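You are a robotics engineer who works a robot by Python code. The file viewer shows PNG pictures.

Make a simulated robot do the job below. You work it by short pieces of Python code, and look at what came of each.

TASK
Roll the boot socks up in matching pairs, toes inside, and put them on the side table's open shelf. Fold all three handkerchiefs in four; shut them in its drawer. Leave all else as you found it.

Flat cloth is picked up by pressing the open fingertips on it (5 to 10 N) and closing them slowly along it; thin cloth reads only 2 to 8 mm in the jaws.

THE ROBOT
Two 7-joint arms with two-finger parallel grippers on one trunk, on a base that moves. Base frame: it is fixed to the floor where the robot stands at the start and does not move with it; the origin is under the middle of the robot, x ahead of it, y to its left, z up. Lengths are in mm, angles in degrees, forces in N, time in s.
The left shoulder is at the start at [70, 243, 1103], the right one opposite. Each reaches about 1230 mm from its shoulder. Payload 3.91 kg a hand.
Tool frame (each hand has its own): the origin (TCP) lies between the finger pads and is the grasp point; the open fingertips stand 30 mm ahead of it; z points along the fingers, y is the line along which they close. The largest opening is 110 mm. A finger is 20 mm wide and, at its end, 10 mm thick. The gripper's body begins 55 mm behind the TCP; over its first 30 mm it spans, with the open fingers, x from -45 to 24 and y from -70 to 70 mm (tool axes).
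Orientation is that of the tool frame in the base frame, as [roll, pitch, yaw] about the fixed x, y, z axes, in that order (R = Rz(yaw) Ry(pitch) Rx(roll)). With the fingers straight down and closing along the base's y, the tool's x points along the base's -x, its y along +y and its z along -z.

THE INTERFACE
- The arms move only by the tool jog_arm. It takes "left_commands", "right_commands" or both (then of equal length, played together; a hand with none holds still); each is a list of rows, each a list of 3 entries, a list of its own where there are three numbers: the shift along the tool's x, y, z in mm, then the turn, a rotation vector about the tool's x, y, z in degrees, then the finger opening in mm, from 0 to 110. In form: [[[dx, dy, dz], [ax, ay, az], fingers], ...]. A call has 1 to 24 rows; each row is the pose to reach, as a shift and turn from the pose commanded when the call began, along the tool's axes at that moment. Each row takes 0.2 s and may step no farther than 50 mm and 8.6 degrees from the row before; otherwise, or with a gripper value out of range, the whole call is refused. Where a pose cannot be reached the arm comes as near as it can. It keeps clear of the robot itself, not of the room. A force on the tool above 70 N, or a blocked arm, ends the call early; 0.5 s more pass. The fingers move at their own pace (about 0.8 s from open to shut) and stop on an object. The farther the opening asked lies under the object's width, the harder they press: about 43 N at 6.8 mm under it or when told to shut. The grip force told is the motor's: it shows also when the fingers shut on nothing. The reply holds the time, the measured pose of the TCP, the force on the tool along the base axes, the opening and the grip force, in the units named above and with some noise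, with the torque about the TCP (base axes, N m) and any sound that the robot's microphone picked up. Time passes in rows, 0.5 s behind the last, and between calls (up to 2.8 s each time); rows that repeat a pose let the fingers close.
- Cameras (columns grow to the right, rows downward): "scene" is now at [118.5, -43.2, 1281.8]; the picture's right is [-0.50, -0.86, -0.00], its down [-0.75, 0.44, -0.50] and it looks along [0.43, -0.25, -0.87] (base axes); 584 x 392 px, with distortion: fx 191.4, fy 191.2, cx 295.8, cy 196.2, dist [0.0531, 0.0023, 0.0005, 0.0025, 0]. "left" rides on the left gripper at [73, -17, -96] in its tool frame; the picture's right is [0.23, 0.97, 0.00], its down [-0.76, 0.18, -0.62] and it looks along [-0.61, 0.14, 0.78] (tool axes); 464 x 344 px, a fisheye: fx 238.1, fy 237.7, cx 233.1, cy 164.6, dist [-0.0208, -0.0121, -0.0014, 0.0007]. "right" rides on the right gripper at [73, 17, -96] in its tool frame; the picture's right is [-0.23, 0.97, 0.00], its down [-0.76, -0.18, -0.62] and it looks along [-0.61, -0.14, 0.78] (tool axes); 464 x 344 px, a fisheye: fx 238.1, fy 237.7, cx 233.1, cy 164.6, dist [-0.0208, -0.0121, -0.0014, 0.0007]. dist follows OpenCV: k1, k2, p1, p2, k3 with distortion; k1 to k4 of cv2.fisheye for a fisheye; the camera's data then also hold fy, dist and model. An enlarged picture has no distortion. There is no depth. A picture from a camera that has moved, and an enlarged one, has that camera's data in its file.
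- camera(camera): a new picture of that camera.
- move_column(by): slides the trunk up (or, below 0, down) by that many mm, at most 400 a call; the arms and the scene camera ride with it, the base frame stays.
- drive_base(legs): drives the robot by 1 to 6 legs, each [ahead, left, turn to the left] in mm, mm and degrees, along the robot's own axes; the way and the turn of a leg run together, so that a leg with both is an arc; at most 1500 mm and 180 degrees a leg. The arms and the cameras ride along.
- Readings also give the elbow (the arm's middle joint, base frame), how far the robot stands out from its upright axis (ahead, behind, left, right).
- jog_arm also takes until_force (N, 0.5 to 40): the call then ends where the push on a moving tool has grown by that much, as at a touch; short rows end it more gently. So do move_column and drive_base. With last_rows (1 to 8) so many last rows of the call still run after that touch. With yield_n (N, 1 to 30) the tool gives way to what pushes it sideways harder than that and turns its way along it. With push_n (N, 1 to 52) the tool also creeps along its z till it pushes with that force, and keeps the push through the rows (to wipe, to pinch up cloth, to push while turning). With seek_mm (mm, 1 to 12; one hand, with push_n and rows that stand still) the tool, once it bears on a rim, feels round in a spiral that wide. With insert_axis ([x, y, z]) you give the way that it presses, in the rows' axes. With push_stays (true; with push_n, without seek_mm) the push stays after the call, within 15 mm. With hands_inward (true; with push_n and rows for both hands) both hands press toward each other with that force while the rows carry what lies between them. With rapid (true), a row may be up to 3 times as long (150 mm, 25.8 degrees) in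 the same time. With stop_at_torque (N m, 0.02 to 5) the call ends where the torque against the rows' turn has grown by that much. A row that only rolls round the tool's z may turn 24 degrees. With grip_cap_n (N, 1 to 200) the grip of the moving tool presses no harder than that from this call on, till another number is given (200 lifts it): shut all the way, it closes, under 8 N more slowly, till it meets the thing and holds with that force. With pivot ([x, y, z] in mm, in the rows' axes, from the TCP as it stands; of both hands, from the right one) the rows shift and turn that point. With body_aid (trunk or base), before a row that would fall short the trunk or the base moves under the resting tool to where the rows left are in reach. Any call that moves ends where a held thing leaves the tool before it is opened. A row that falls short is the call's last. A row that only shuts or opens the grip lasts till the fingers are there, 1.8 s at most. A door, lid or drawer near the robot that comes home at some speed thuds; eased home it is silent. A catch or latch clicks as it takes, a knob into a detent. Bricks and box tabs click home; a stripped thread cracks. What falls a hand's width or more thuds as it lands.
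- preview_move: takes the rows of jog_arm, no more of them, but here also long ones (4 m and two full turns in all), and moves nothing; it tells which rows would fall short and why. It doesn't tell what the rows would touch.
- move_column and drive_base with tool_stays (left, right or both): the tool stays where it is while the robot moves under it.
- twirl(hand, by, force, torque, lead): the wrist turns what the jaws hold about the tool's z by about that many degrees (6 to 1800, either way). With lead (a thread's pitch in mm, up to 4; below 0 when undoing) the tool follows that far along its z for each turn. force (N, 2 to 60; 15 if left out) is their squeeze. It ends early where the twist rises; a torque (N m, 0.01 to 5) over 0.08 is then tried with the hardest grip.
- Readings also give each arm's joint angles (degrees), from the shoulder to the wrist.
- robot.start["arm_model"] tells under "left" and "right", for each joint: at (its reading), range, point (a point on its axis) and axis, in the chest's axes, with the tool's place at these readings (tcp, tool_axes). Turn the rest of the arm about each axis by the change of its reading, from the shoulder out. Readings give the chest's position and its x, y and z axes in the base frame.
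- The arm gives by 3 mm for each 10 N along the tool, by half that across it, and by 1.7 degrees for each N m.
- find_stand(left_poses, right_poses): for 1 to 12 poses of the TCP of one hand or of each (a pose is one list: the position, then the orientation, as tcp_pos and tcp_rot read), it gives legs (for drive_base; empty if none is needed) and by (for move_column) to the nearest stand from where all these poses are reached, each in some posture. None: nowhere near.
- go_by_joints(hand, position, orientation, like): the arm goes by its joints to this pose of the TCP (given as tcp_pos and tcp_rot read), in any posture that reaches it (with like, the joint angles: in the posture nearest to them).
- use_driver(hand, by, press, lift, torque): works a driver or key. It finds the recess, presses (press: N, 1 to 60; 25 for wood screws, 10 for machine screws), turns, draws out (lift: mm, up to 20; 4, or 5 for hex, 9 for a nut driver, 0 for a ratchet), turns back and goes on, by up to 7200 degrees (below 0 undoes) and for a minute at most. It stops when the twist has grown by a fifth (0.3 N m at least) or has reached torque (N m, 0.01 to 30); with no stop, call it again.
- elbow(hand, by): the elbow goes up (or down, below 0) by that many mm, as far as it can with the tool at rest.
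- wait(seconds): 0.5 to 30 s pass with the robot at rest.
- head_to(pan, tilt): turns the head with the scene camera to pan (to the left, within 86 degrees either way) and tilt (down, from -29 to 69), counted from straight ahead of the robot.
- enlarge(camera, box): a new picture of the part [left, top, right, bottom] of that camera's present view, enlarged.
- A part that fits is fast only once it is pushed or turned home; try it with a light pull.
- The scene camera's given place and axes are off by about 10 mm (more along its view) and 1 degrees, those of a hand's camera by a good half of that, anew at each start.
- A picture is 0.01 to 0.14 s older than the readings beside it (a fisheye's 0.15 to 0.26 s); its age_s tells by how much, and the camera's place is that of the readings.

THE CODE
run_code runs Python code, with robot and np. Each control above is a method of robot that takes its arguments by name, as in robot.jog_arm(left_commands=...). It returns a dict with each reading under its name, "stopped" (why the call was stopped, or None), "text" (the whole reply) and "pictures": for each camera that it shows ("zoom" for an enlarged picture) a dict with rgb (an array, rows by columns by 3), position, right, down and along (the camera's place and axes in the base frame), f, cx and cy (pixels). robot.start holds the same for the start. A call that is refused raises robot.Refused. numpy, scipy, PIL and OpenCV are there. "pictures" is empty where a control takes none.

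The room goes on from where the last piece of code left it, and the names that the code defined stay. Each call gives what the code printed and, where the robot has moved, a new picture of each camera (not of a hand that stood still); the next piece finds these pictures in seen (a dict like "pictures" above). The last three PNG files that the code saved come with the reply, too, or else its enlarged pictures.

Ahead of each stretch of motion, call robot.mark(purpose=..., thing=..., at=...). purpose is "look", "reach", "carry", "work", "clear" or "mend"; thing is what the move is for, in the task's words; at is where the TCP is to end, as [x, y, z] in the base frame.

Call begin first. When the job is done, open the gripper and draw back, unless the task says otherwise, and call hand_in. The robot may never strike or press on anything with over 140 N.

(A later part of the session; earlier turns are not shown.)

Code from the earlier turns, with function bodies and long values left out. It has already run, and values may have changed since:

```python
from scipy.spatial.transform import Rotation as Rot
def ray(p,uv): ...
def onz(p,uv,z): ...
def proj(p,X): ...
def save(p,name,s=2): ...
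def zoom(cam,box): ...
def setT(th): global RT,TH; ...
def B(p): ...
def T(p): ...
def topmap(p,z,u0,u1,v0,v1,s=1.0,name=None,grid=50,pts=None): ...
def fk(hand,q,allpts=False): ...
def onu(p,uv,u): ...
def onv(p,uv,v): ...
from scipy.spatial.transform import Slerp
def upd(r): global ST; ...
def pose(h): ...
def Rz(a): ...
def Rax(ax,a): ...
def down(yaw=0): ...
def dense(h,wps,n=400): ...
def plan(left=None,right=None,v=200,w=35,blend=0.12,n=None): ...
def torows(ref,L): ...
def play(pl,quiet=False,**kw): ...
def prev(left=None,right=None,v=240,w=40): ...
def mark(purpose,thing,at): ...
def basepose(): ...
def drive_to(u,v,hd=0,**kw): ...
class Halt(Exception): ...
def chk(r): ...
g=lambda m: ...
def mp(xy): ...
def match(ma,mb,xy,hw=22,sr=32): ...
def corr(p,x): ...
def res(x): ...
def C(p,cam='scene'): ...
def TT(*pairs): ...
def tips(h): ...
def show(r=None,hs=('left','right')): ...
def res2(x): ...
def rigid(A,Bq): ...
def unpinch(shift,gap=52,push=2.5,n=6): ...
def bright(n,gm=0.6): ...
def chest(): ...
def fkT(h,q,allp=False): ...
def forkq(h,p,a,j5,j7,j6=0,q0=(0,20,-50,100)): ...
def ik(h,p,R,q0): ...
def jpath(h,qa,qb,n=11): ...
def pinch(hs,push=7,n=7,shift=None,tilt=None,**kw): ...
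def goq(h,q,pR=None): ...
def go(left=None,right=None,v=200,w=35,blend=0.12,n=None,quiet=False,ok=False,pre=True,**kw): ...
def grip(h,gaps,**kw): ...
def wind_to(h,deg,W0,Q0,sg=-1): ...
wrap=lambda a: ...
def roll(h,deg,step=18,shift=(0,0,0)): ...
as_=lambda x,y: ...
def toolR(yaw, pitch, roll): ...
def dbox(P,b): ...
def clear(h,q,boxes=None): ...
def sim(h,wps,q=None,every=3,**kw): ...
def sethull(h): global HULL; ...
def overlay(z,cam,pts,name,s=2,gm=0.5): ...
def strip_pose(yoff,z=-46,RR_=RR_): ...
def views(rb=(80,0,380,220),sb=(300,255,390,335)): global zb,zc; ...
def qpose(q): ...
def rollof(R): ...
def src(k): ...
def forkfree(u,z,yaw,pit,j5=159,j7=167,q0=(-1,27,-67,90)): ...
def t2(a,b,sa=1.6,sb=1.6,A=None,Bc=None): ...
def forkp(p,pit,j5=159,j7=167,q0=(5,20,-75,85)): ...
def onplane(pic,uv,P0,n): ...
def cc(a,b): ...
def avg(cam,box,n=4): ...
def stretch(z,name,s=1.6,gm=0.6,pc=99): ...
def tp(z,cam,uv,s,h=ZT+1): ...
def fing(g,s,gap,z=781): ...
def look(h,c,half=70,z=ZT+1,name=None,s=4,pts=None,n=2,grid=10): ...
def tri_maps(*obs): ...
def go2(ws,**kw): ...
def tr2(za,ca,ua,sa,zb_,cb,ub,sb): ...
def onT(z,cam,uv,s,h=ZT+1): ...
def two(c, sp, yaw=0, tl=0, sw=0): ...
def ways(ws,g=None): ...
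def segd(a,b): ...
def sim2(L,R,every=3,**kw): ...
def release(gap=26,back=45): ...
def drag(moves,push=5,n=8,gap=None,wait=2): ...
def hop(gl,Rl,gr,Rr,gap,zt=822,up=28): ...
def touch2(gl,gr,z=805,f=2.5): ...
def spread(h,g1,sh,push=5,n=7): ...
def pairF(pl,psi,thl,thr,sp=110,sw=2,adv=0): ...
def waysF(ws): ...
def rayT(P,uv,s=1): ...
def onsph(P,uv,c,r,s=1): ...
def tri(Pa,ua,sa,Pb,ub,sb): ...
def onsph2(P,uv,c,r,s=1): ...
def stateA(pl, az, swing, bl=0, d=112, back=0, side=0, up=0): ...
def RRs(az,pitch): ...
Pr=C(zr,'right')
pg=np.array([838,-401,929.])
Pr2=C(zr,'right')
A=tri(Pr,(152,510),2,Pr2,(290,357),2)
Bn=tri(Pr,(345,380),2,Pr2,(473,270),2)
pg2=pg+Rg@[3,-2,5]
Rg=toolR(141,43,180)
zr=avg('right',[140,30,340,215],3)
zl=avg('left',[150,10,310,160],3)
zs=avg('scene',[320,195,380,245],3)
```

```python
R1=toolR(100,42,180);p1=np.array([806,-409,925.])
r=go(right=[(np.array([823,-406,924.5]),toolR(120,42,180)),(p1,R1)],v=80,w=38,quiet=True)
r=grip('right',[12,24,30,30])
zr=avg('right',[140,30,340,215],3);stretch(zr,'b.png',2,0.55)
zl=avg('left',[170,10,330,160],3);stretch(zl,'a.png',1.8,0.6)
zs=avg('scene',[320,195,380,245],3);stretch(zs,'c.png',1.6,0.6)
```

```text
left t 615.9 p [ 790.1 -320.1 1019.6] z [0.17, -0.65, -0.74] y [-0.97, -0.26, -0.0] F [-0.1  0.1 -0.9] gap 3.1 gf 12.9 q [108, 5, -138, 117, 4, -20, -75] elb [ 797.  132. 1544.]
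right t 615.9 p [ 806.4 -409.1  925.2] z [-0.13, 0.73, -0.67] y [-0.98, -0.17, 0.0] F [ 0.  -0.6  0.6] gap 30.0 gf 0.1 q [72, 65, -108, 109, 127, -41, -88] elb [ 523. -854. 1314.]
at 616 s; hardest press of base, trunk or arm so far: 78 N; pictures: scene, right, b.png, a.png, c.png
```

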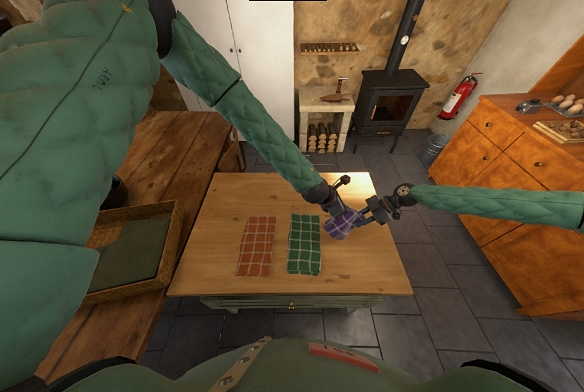

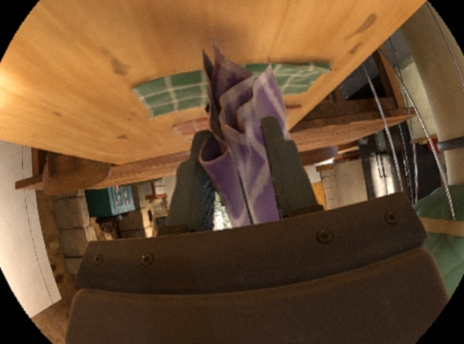

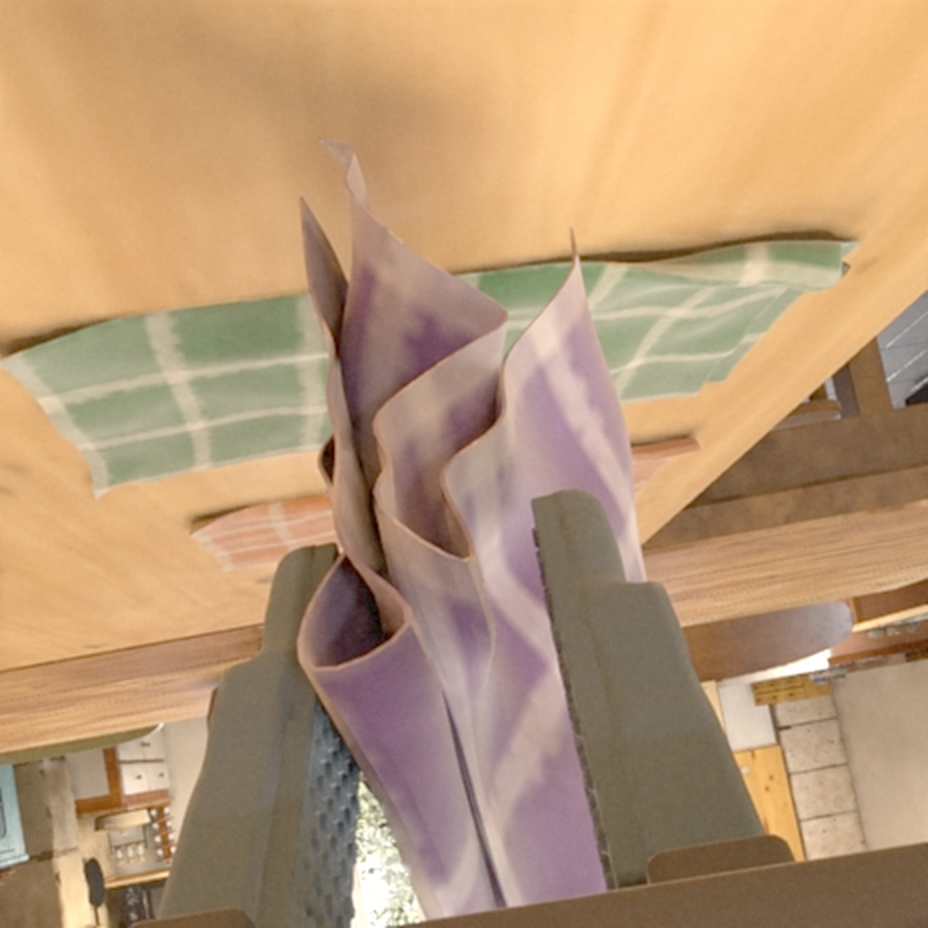

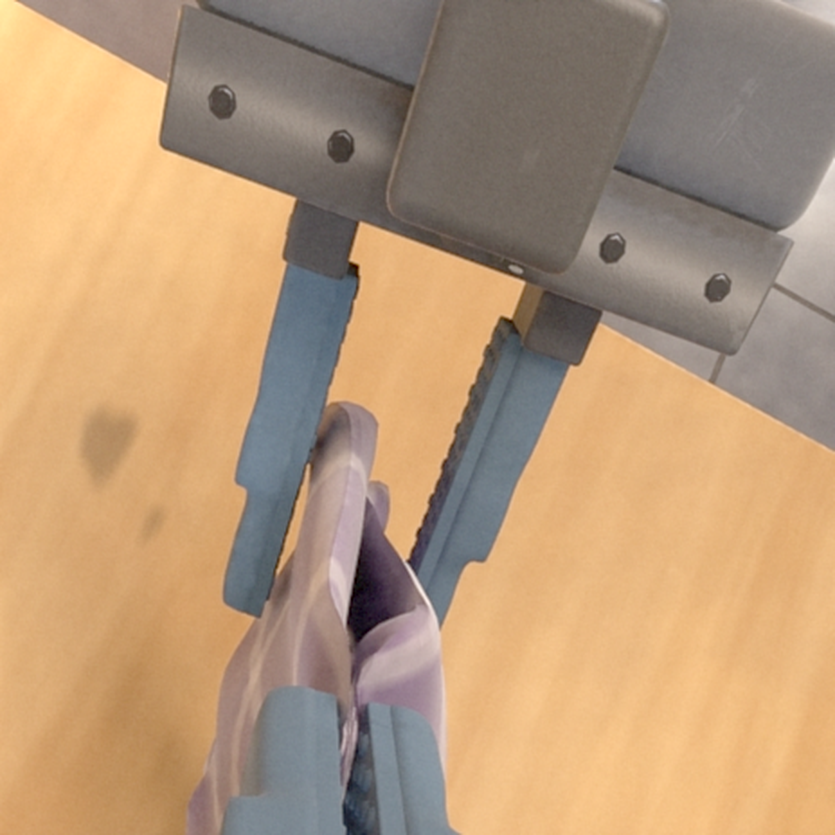

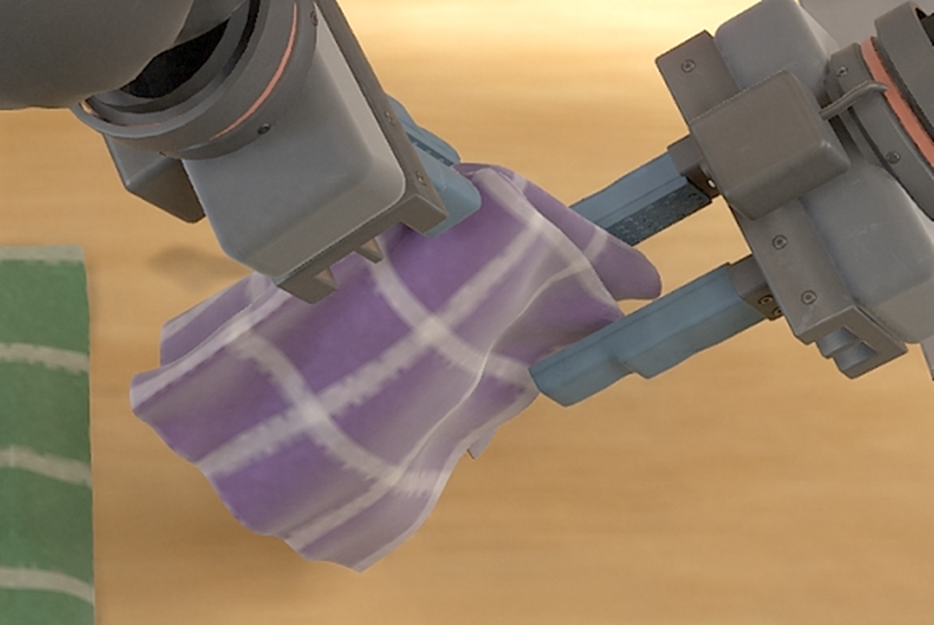

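```python
pr_,Rr=pose('right')
p2=pr_+Rr@[0,7,2];p3=pr_+Rr@[0,10,13];R3=Rr@Rax([1,0,0],0)
r=go(right=[(p2,Rr,28),(p3,Rr,28)],v=30)
zr=avg('right',[140,30,340,215],3);stretch(zr,'b.png',2,0.55)
zl=avg('left',[170,10,330,160],3);stretch(zl,'a.png',1.8,0.6)
zs=avg('scene',[320,195,380,245],3);stretch(zs,'c.png',1.6,0.6)
```

```text
right t 617.4 p [ 795.1 -401.8  916.3] z [-0.13, 0.73, -0.67] y [-0.98, -0.18, -0.0] F [-0.1 -0.9  0.6] gap 26.9 gf 0.0 q [72, 65, -109, 110, 127, -39, -88] elb [ 524. -854. 1312.]
at 618 s; hardest press of base, trunk or arm so far: 78 N; pictures: scene, right, b.png, a.png, c.png
```

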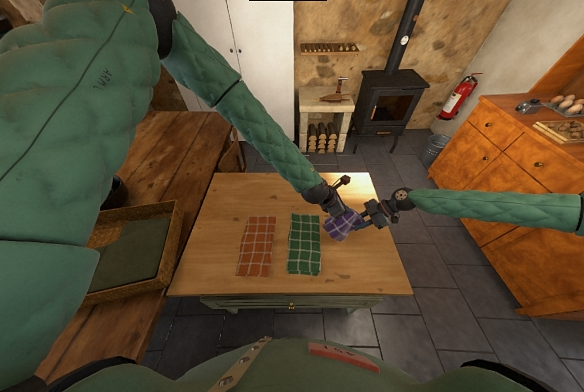

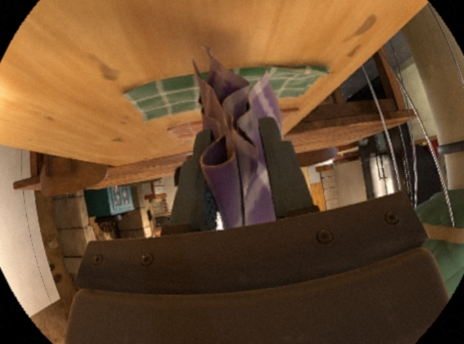

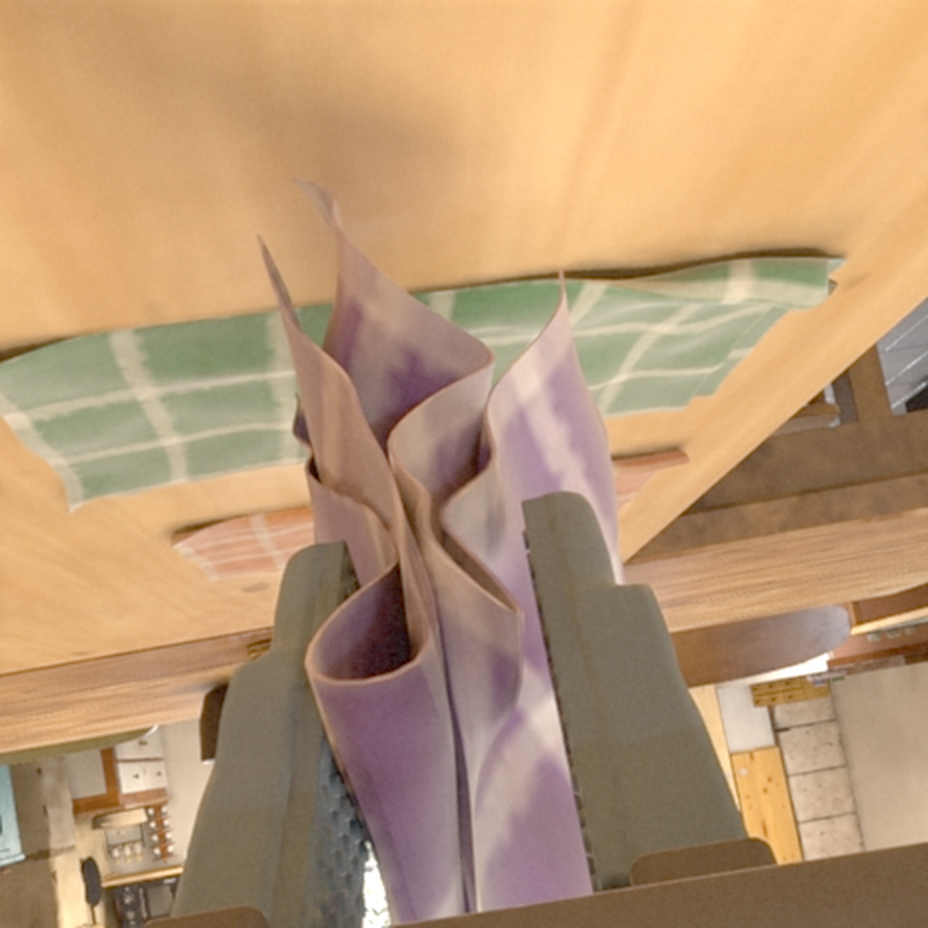

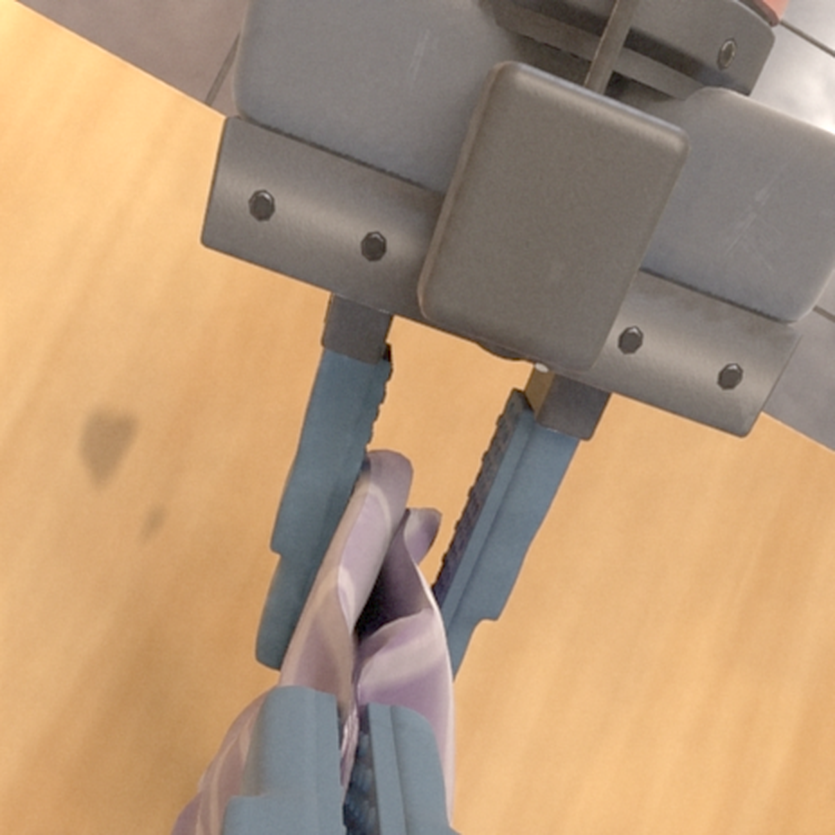

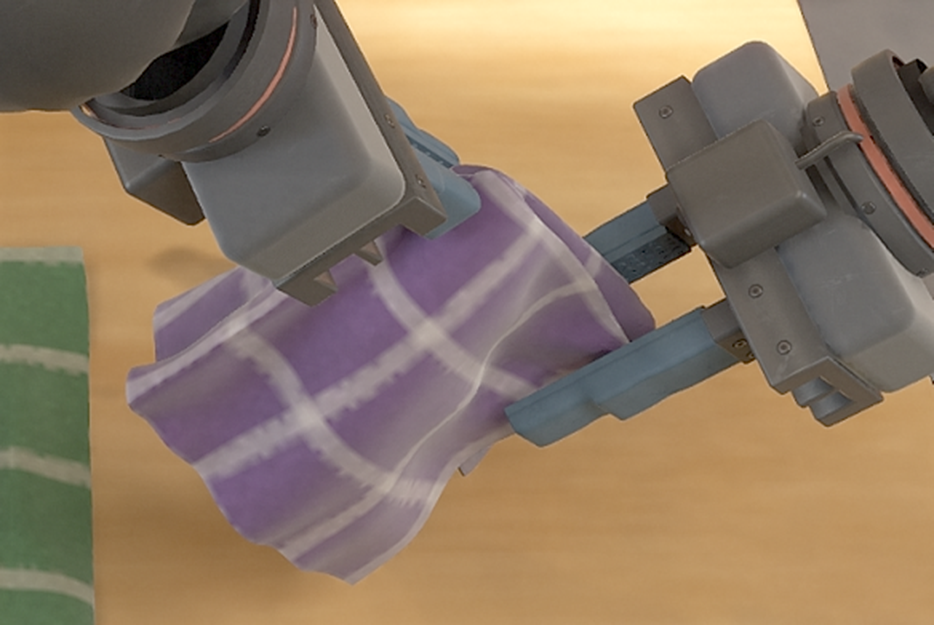

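```python
r=grip('right',[14,0,0,0])
pl_,Rl=pose('left');pr_,Rr=pose('right');d0=np.linalg.norm(pr_-pl_);print(d0)
def stA(pL,az,pitL,slope,d,pitR,tl=0):
    pL=np.array(pL,float);Y=Rz(az+90)@Rax([0,1,0],tl)
    return (pL,Y@toolR(-90,pitL,0)),(pL+Y@(d*np.array([0,-np.cos(np.radians(slope)),-np.sin(np.radians(slope))])),Y@toolR(90,pitR,180))
wsA=[((792,-322,1012),-84,45,38,126,56),((796,-326,1000),-86,42,24,124,73),((800,-332,990),-88,40,12,121,88)]
L=[stA(*w)[0] for w in wsA];R=[stA(*w)[1] for w in wsA]
mark('mend','purple handkerchief',R[-1][0])
r=go(L,R,v=90,w=32)
zr=avg('right',[150,20,330,200],3);stretch(zr,'b.png',2,0.55)
zl=avg('left',[150,40,330,260],3);stretch(zl,'a.png',1.8,0.6)
zs=avg('scene',[315,195,385,255],3);stretch(zs,'c.png',1.6,0.6)
```

```text
left t 619.1 p [ 789.9 -320.2 1019.5] z [0.17, -0.65, -0.74] y [-0.97, -0.26, -0.0] F [-0.1 -0.1 -0.8] gap 3.1 gf 12.9 q [108, 5, -138, 117, 4, -20, -75] elb [ 798.  132. 1544.]
right t 619.1 p [ 795.3 -401.7  916.3] z [-0.13, 0.73, -0.67] y [-0.98, -0.17, 0.0] F [ 0.1 -0.7  0.5] gap 3.4 gf 42.8 q [72, 65, -109, 110, 127, -40, -88] elb [ 524. -854. 1312.]
131.59399682356337
left t 621.6 p [ 800.1 -332.   989.9] z [0.03, -0.76, -0.65] y [-1.0, -0.04, 0.0] F [-0.2 -0.7 -0.8] gap 3.1 gf 12.5 q [97, 12, -132, 111, -9, -9, -82] elb [ 808.  192. 1449.]
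right t 621.6 p [ 803.4 -450.3  964.6] z [0.0, 0.03, -1.0] y [-1.0, -0.03, -0.0] F [ 0.1 -0.1  0.1] gap 3.4 gf 42.8 q [91, 61, -122, 121, 73, -62, -28] elb [ 569. -837. 1392.]
at 622 s; hardest press of base, trunk or arm so far: 78 N; pictures: scene, right, left, b.png, a.png, c.png
```

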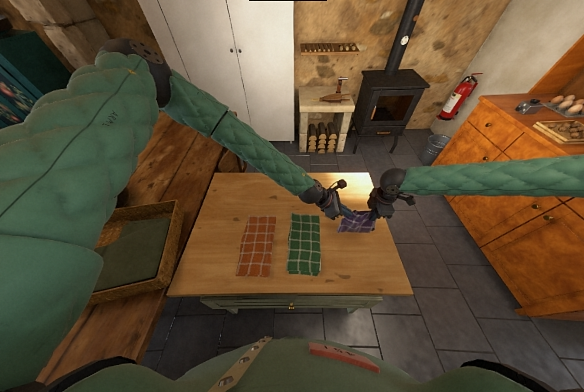

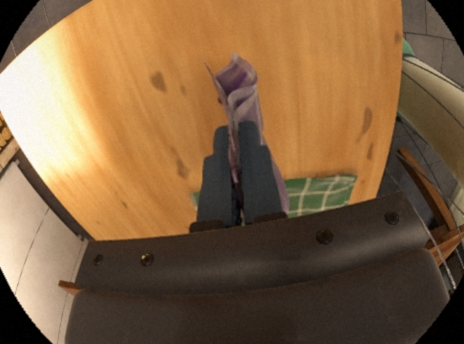

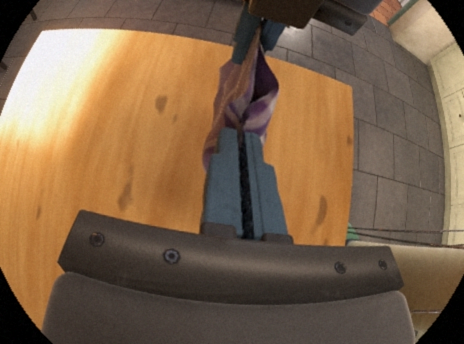

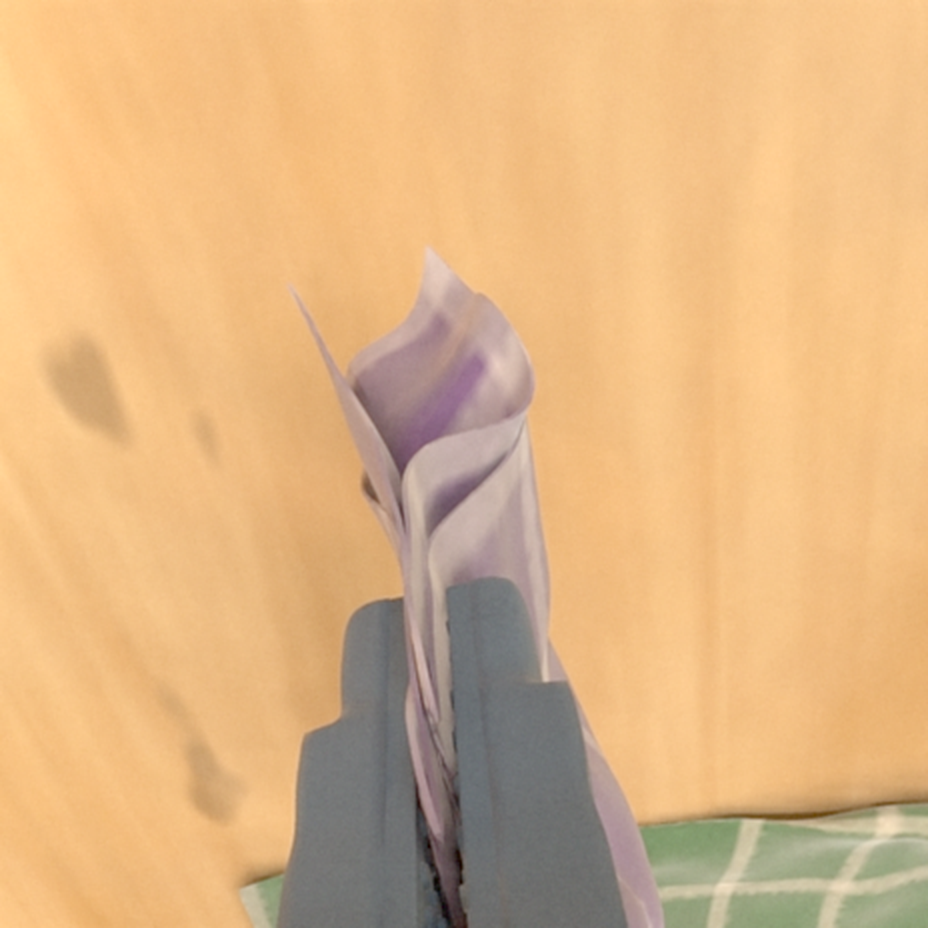

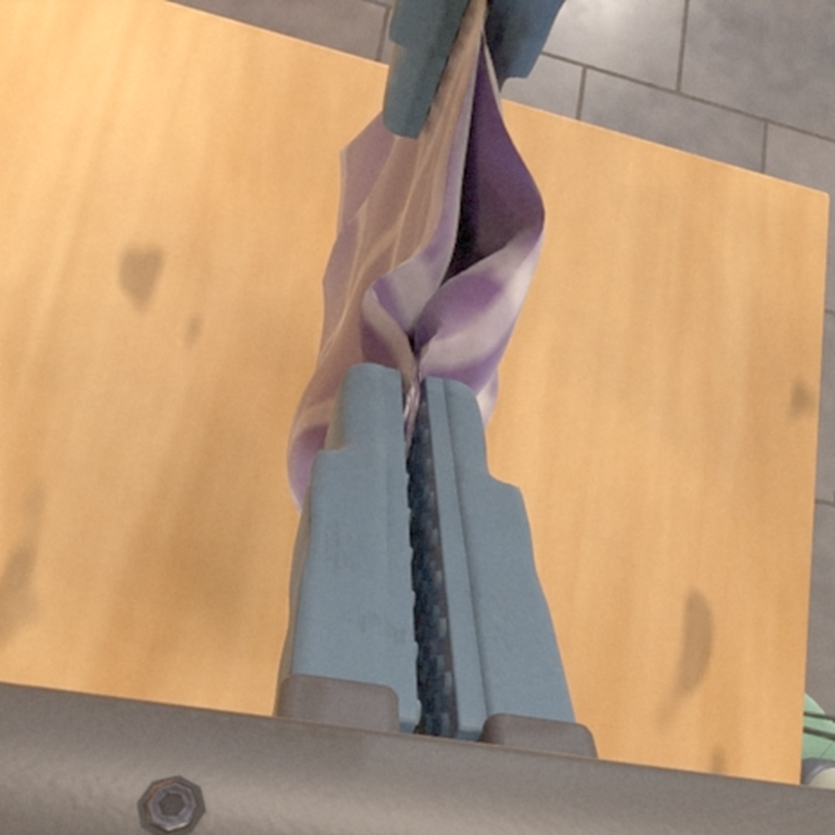

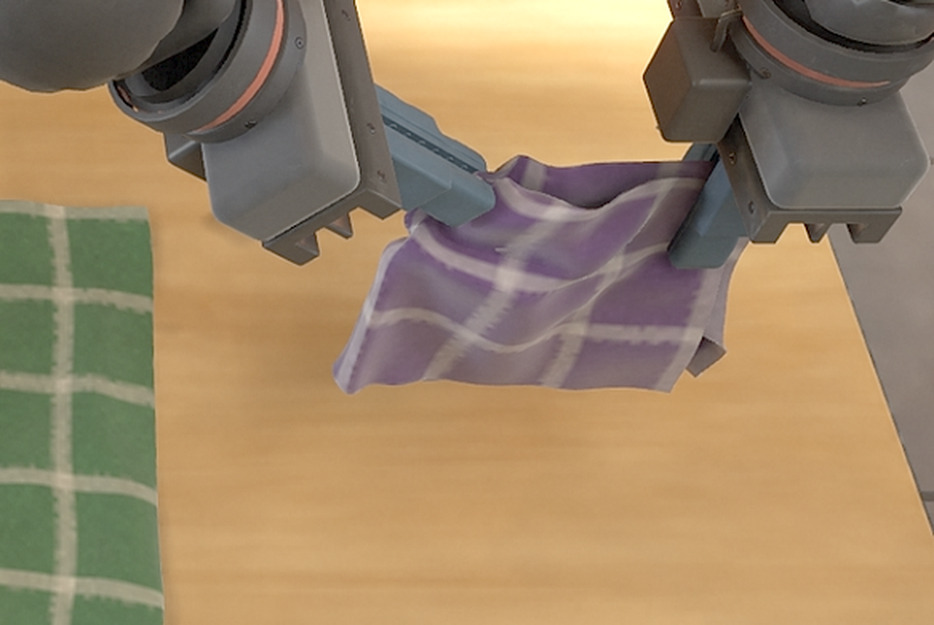

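```python
def stB(pR,tl,d=125,slope=11,pitL=40):
    a,b=stA((0,0,0),-90,pitL,slope,d,90,tl);o=np.array(pR,float)-b[0];return (a[0]+o,a[1]),(b[0]+o,b[1])
x1=637;vR=-462
wsB=[((x1+163,vR+6,946),0),((x1+157,vR+2,926),-3),((x1+122,vR,897),-14),((x1+60,vR,853),-27),((x1+12,vR,823),-34),((x1,vR,816),-35)]
L=[stB(*w)[0] for w in wsB];R=[stB(*w)[1] for w in wsB]
sim2(L,R,every=3,v=110,w=30)
mark('carry','purple handkerchief',R[-1][0])
r=go(L,R,v=110,w=30)
zr=avg('right',[90,20,330,220],3);stretch(zr,'b.png',1.6,0.55)
zs=look('scene',(700,-400),130,name='c.png',s=3,grid=50)
```

```text
0 [800, -332, 985] [97, 11, -132, 110, -10, -8, -83] (207, 'hand', 'top') e0 | [803, -452, 960] [91, 61, -122, 121, 73, -62, -28] (234, 'hand', 'top') e0 arms 63
3 [777, -338, 939] [92, 10, -134, 110, -14, -16, -87] (158, 'hand', 'top') e0 | [780, -461, 915] [86, 62, -124, 123, 57, -58, -18] (181, 'hand', 'top') e0 arms 65
6 [727, -339, 902] [89, 6, -137, 113, -19, -33, -93] (114, 'hand', 'top') e0 | [735, -462, 880] [78, 66, -124, 128, 32, -56, -4] (129, 'hand', 'top') e0 arms 65
9 [675, -339, 868] [84, 3, -141, 115, -22, -47, -99] (68, 'hand', 'top') e0 | [687, -462, 847] [68, 67, -124, 130, 9, -58, 8] (82, 'hand', 'top') e0 arms 65
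12 [628, -339, 838] [79, 0, -143, 116, -24, -57, -104] (31, 'hand', 'top') e0 | [641, -462, 818] [61, 67, -125, 131, -8, -62, 17] (44, 'hand', 'top') e0 arms 65
13 [623, -339, 836] [78, 0, -143, 116, -25, -58, -104] (28, 'hand', 'top') e0 | [637, -462, 816] [60, 67, -125, 131, -9, -62, 18] (41, 'hand', 'top') e0 arms 65
left t 624.9 p [ 623.5 -339.   835.5] z [0.36, -0.77, -0.53] y [-0.82, 0.0, -0.57] F [-0.3 -1.2 -0.7] gap 2.9 gf 12.5 q [66, 14, -129, 116, -23, -50, -127] elb [ 750.  207. 1165.]
right t 624.9 p [ 637.3 -461.3  817.9] z [0.58, 0.0, -0.82] y [-0.82, 0.0, -0.58] F [1.7 0.7 4.8] gap 3.4 gf 42.5 q [58, 68, -122, 131, -9, -63, 16] elb [ 469. -867. 1262.]
at 625 s; hardest press of base, trunk or arm so far: 78 N; pictures: scene, right, left, b.png, c.png
```

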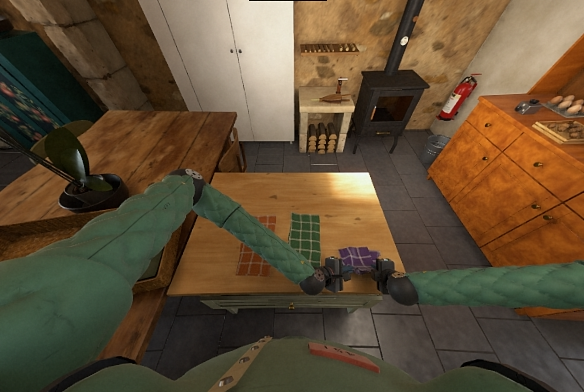

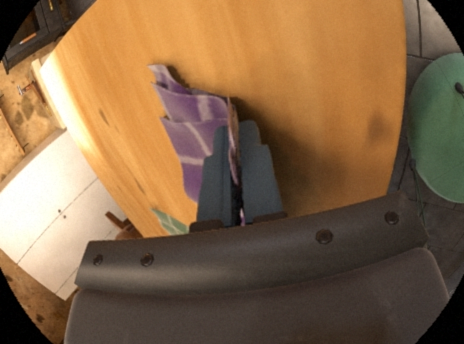

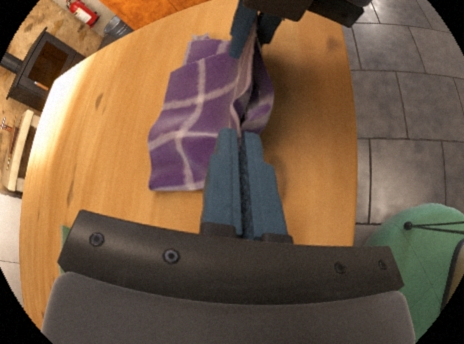

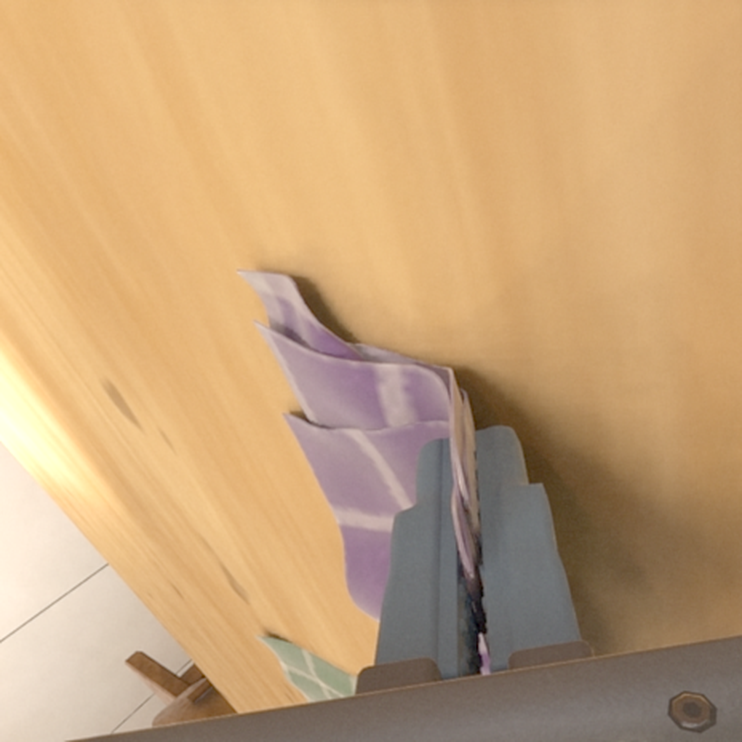

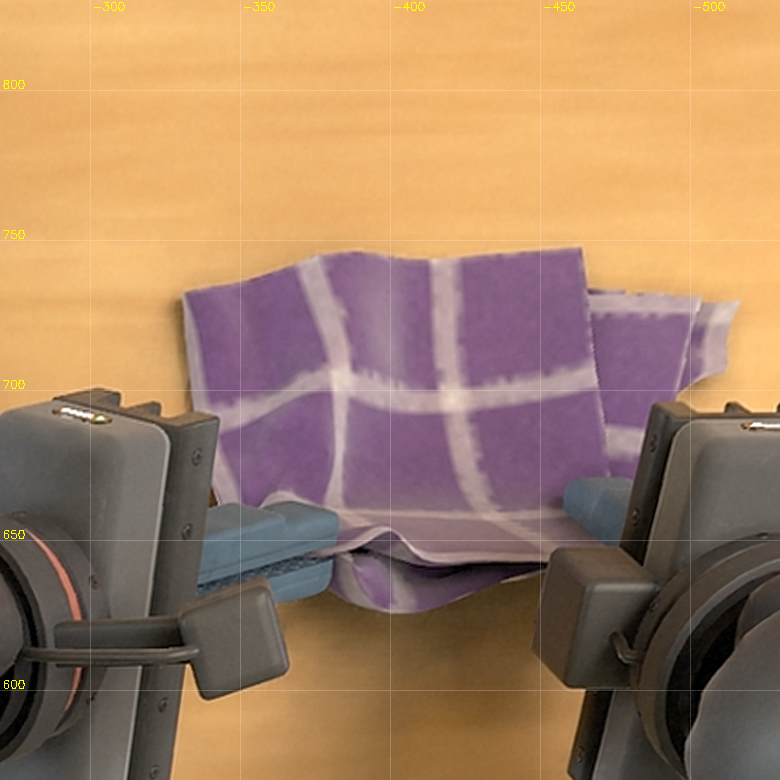

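```python
mark('clear','purple handkerchief',pose('right')[0]-pose('right')[1][:,2]*70)
Ls={}
for h,ds in(('left',(5,14,26,38,50)),('right',(6,20,38,56,72))):
    p,Rm=pose(h);yu=Rm[:,1]*np.sign(Rm[2,1]);g=24
    Ls[h]=[(p+yu*g_*0.3,Rm,g_) for g_ in(g*0.5,g,g)]+[(p+yu*g*0.3-Rm[:,2]*d,Rm,g) for d in ds]
r=chk(play(Ls))
zr=avg('right',[90,20,330,220],3);stretch(zr,'b.png',1.6,0.55)
zl=avg('left',[110,40,330,240],3);stretch(zl,'a.png',1.6,0.55)
zs=look('scene',(690,-410),130,name='c.png',s=3,grid=50)
```

```text
left t 627.1 p [ 611.5 -300.5  865.4] z [0.36, -0.77, -0.53] y [-0.82, 0.01, -0.57] F [-0.2 -0.1 -1. ] gap 23.9 gf 0.1 q [68, 18, -130, 122, -23, -51, -128] elb [ 751.  245. 1186.]
right t 627.1 p [ 601.9 -462.   879.2] z [0.57, 0.0, -0.82] y [-0.82, 0.0, -0.57] F [-0.1 -0.7  0.5] gap 24.4 gf 0.0 q [61, 73, -124, 140, -7, -66, 13] elb [ 433. -887. 1293.]
at 627 s; hardest press of base, trunk or arm so far: 78 N; pictures: scene, right, left, b.png, a.png, c.png
```

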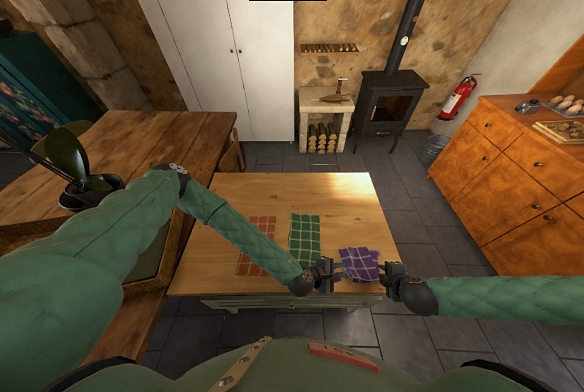

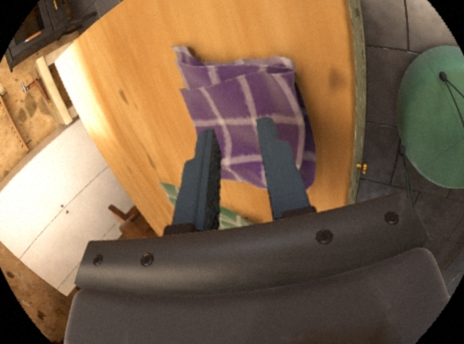

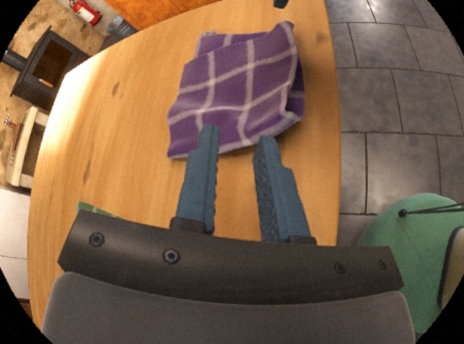

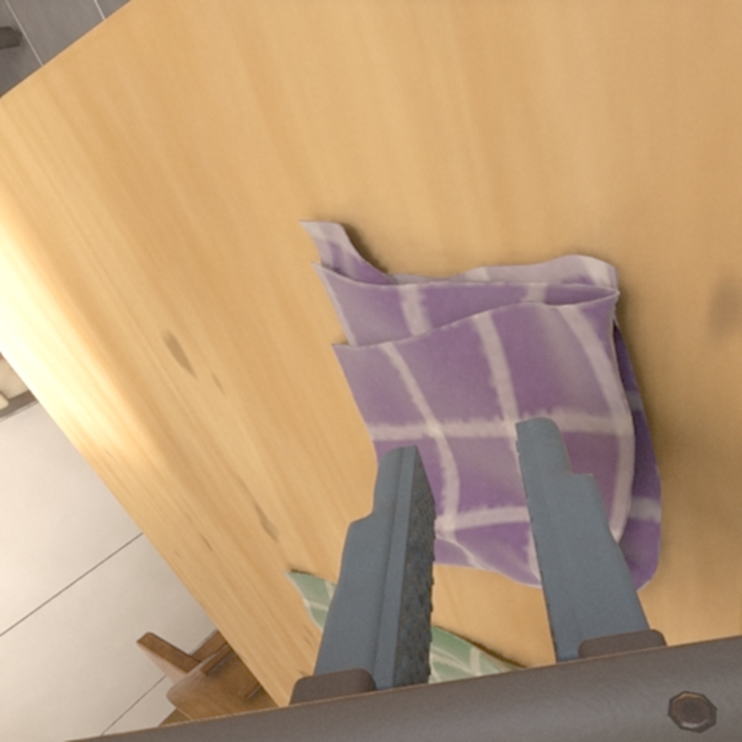

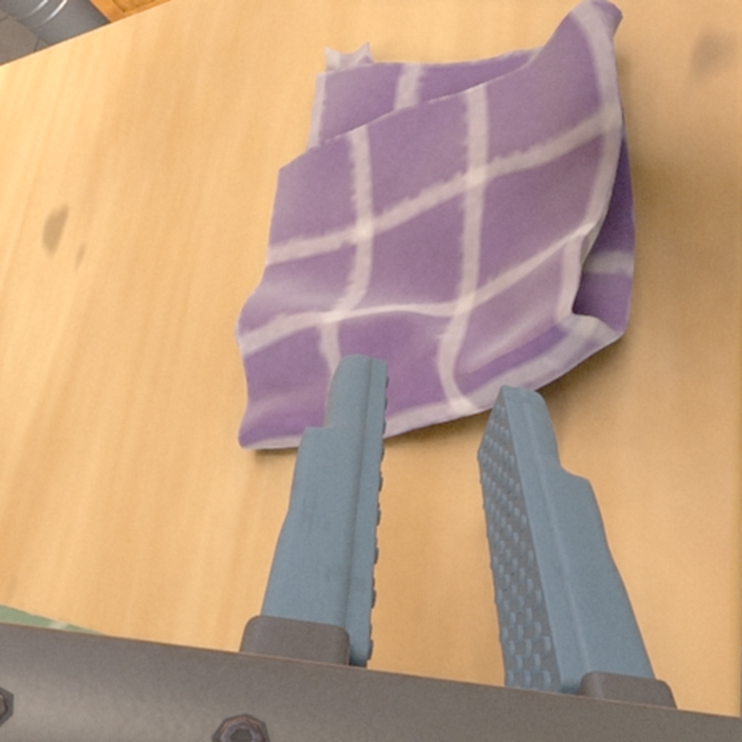

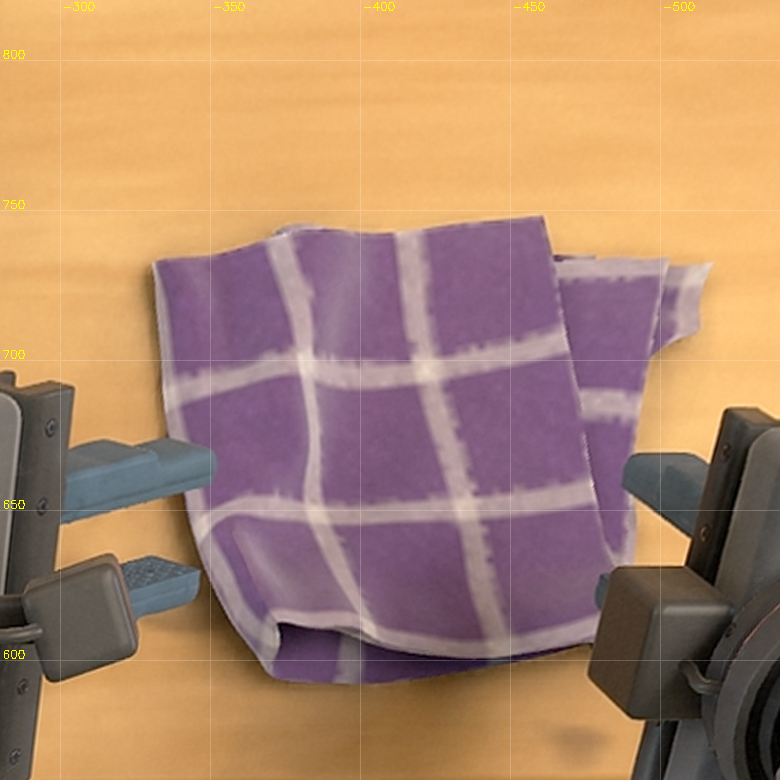

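```python
pl_,Rl=pose('left');pr_,Rr=pose('right')
gl=np.array([610,-380.]);gr=np.array([747,-448.])
L=[(pl_+[0,-10,12],Slerp([0,1],Rot.from_matrix([Rl,down(-150)]))(0.3).as_matrix(),10),(np.r_[gl+[0,22],868],Slerp([0,1],Rot.from_matrix([Rl,down(-150)]))(0.75).as_matrix(),0),(np.r_[gl,848],down(-150),0),(np.r_[gl,828],down(-150),0)]
R=[(pr_+[40,0,8],Rax([0,1,0],-25)@down(92),10),(np.r_[gr+[-30,-6],872],Rax([0,1,0],-10)@down(94),0),(np.r_[gr,848],down(96),0),(np.r_[gr,828],down(96),0)]
sim2(L,R,every=3,v=140,w=38)
mark('mend','purple handkerchief',np.r_[gr,812])
r=go(L,R,v=140,w=38)
zr=look('right',gr,60,name='b.png',s=5,pts=fing(gr,(Rz(6)@[1,0,0])[:2],0))
zl=look('left',gl,60,name='a.png',s=5,z=786,pts=fing(gl,(down(-150)[:2,1]),0))
```

```text
0 [611, -301, 866] [68, 17, -129, 122, -22, -52, -127] (60, 'hand', 'top') e0 | [604, -462, 880] [61, 73, -124, 139, -6, -65, 12] (112, 'hand', 'top') e0 arms 106
3 [611, -306, 872] [63, 17, -123, 123, -12, -63, -121] (83, 'hand', 'top') e0 | [623, -462, 883] [65, 73, -123, 139, 3, -63, 7] (117, 'hand', 'top') e0 arms 93
6 [611, -313, 876] [57, 16, -116, 123, -2, -75, -113] (101, 'hand', 'top') e0 | [644, -462, 886] [69, 72, -122, 137, 14, -61, 1] (126, 'hand', 'top') e0 arms 79
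9 [611, -328, 874] [50, 13, -107, 121, 7, -86, -103] (112, 'hand', 'top') e0 | [670, -459, 882] [72, 69, -122, 134, 25, -60, -4] (130, 'hand', 'top') e0 arms 61
12 [610, -345, 871] [44, 11, -98, 117, 15, -95, -93] (121, 'hand', 'top') e0 | [696, -456, 876] [75, 67, -122, 130, 36, -59, -10] (132, 'hand', 'top') e0 arms 50
15 [610, -360, 865] [38, 8, -90, 112, 22, -101, -82] (127, 'hand', 'top') e0 | [720, -453, 869] [77, 64, -122, 126, 46, -58, -16] (132, 'hand', 'top') e0 arms 47
18 [610, -374, 853] [31, 5, -81, 107, 27, -105, -71] (98, 'upper', 'top') e0 | [739, -450, 854] [78, 60, -122, 121, 56, -58, -23] (126, 'hand', 'top') e0 arms 47
21 [610, -380, 828] [28, 4, -78, 104, 29, -104, -66] (84, 'upper', 'top') e0 | [747, -448, 828] [77, 58, -122, 117, 59, -56, -25] (103, 'hand', 'top') e0 arms 49
left t 632.0 p [ 609.8 -380.   828.3] z [0.0, 0.0, -1.0] y [0.5, -0.87, 0.0] F [-0.4  0.  -0.1] gap 0.0 gf 33.1 q [28, 4, -78, 105, 28, -104, -66] elb [533. 110. 927.]
right t 632.0 p [ 746.3 -447.6  828.6] z [0.0, 0.0, -1.0] y [-0.99, -0.1, -0.0] F [ 0.2 -0.8  0.8] gap 0.0 gf 30.7 q [76, 58, -122, 118, 59, -57, -24] elb [ 578. -821. 1311.]
at 632 s; hardest press of base, trunk or arm so far: 78 N; pictures: scene, right, left, b.png, a.png
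```

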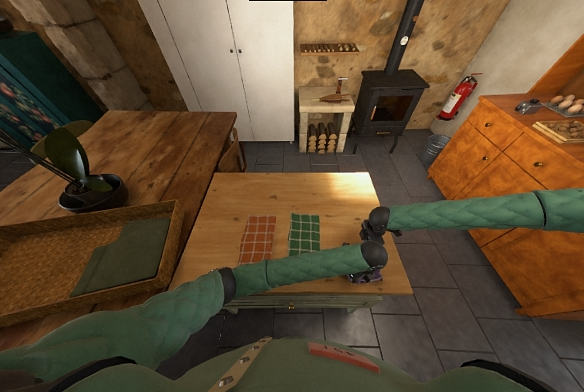

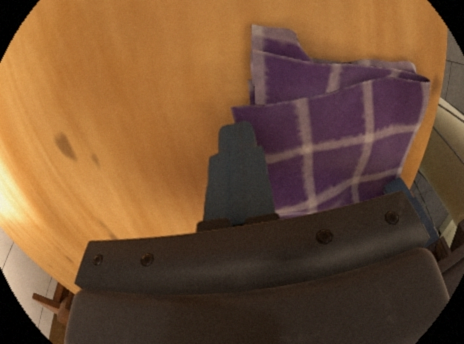

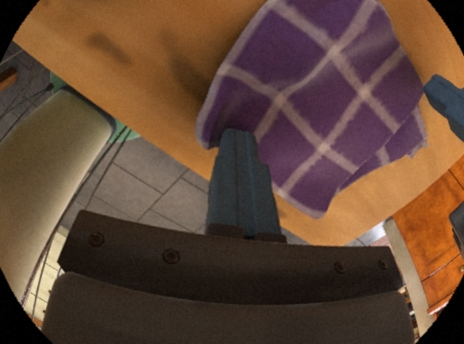

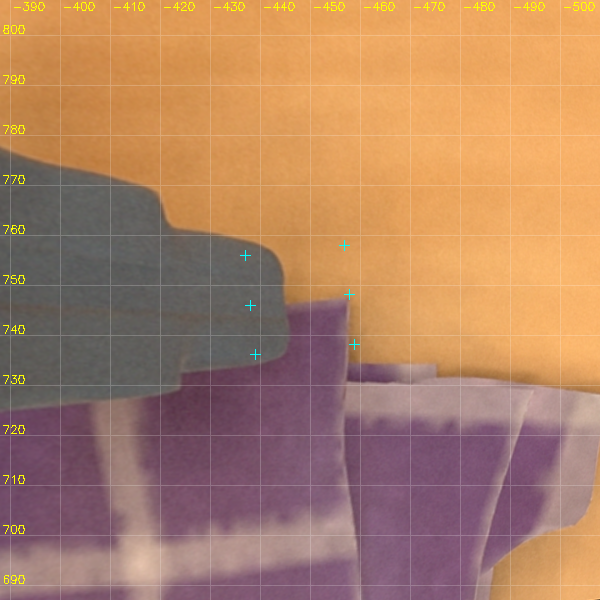

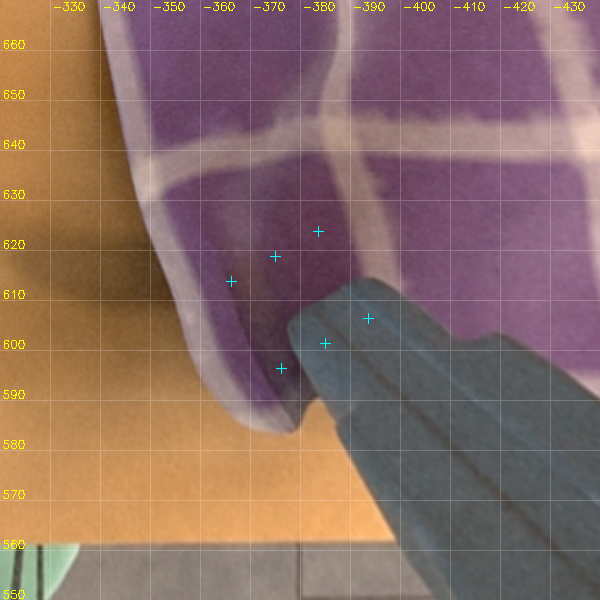

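```python
r=go([(np.r_[gl+[0,2],807],)],[(np.r_[gr+[0.5,2],805],)],v=20,until_force=2,ok=True,quiet=True)
r=drag({'left':((-2,19),0),'right':((-3,-28),0)},push=3.5,n=6,wait=3)
zr=look('right',(700,-460),80,name='b.png',s=4)
zl=look('left',(660,-400),90,name='a.png',s=4,z=784)
```

```text
left t 636.2 p [ 608.7 -360.7  813. ] z [0.0, -0.0, -1.0] y [0.5, -0.87, 0.0] F [ 0.1 -1.   3.1] gap 0.0 gf 33.3 q [27, 7, -78, 105, 28, -103, -67] elb [528. 131. 925.]
right t 636.2 p [ 744.9 -474.5  811.6] z [0.0, 0.0, -1.0] y [-0.99, -0.1, -0.0] F [-0.2  0.3  2.4] gap 0.0 gf 31.0 q [75, 60, -122, 116, 58, -55, -27] elb [ 562. -831. 1308.]
at 636 s; hardest press of base, trunk or arm so far: 78 N; pictures: scene, right, left, b.png, a.png
```

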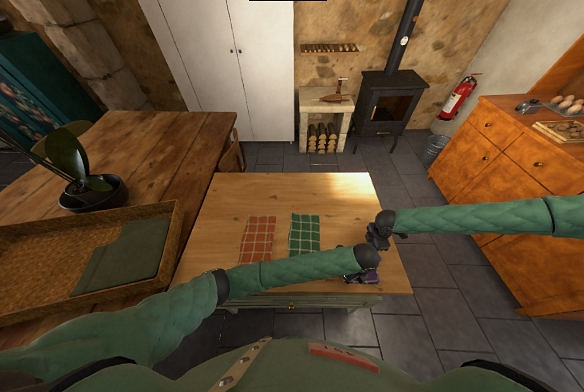

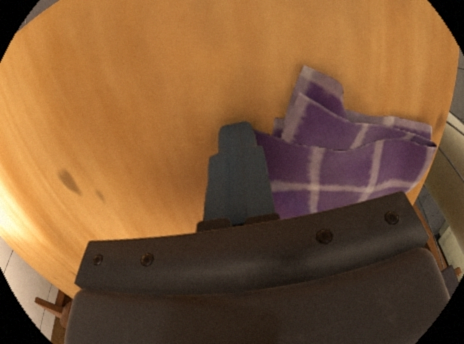

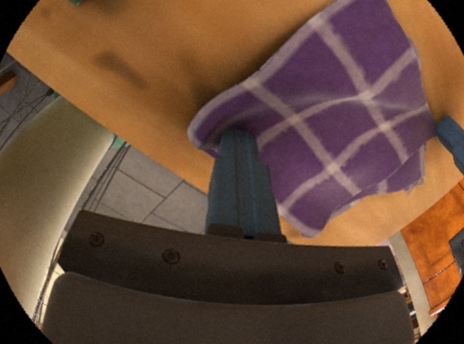

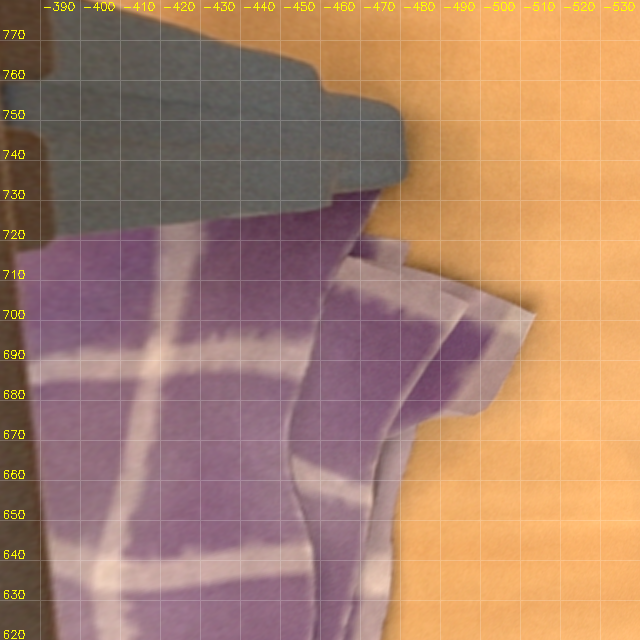

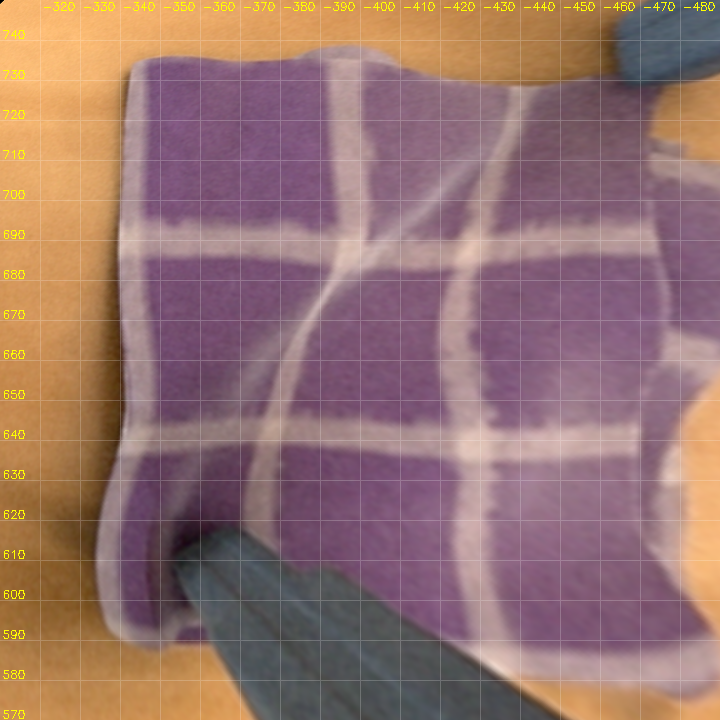

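```python
pr_,Rr=pose('right')
gc=np.array([717.5,-481.]);Rn=down(117)
r=go(right=[(pr_+[0,0,14],Rr,0),(pr_+[-6,-2,24],down(103),25),(np.r_[gc,834],Rn,37),(np.r_[gc,826],Rn,37)],v=70,w=38)
zr=look('right',gc,60,name='b.png',s=6,z=782,pts=fing(gc,Rn[:2,1],37))
```

```text
right t 638.2 p [ 717.3 -481.5  825.5] z [0.0, -0.01, -1.0] y [-0.89, -0.46, 0.0] F [ 0.1 -0.7  0.7] gap 37.9 gf 0.1 q [75, 63, -122, 120, 56, -57, -47] elb [ 540. -845. 1312.]
at 638 s; hardest press of base, trunk or arm so far: 78 N; pictures: scene, right, b.png
```

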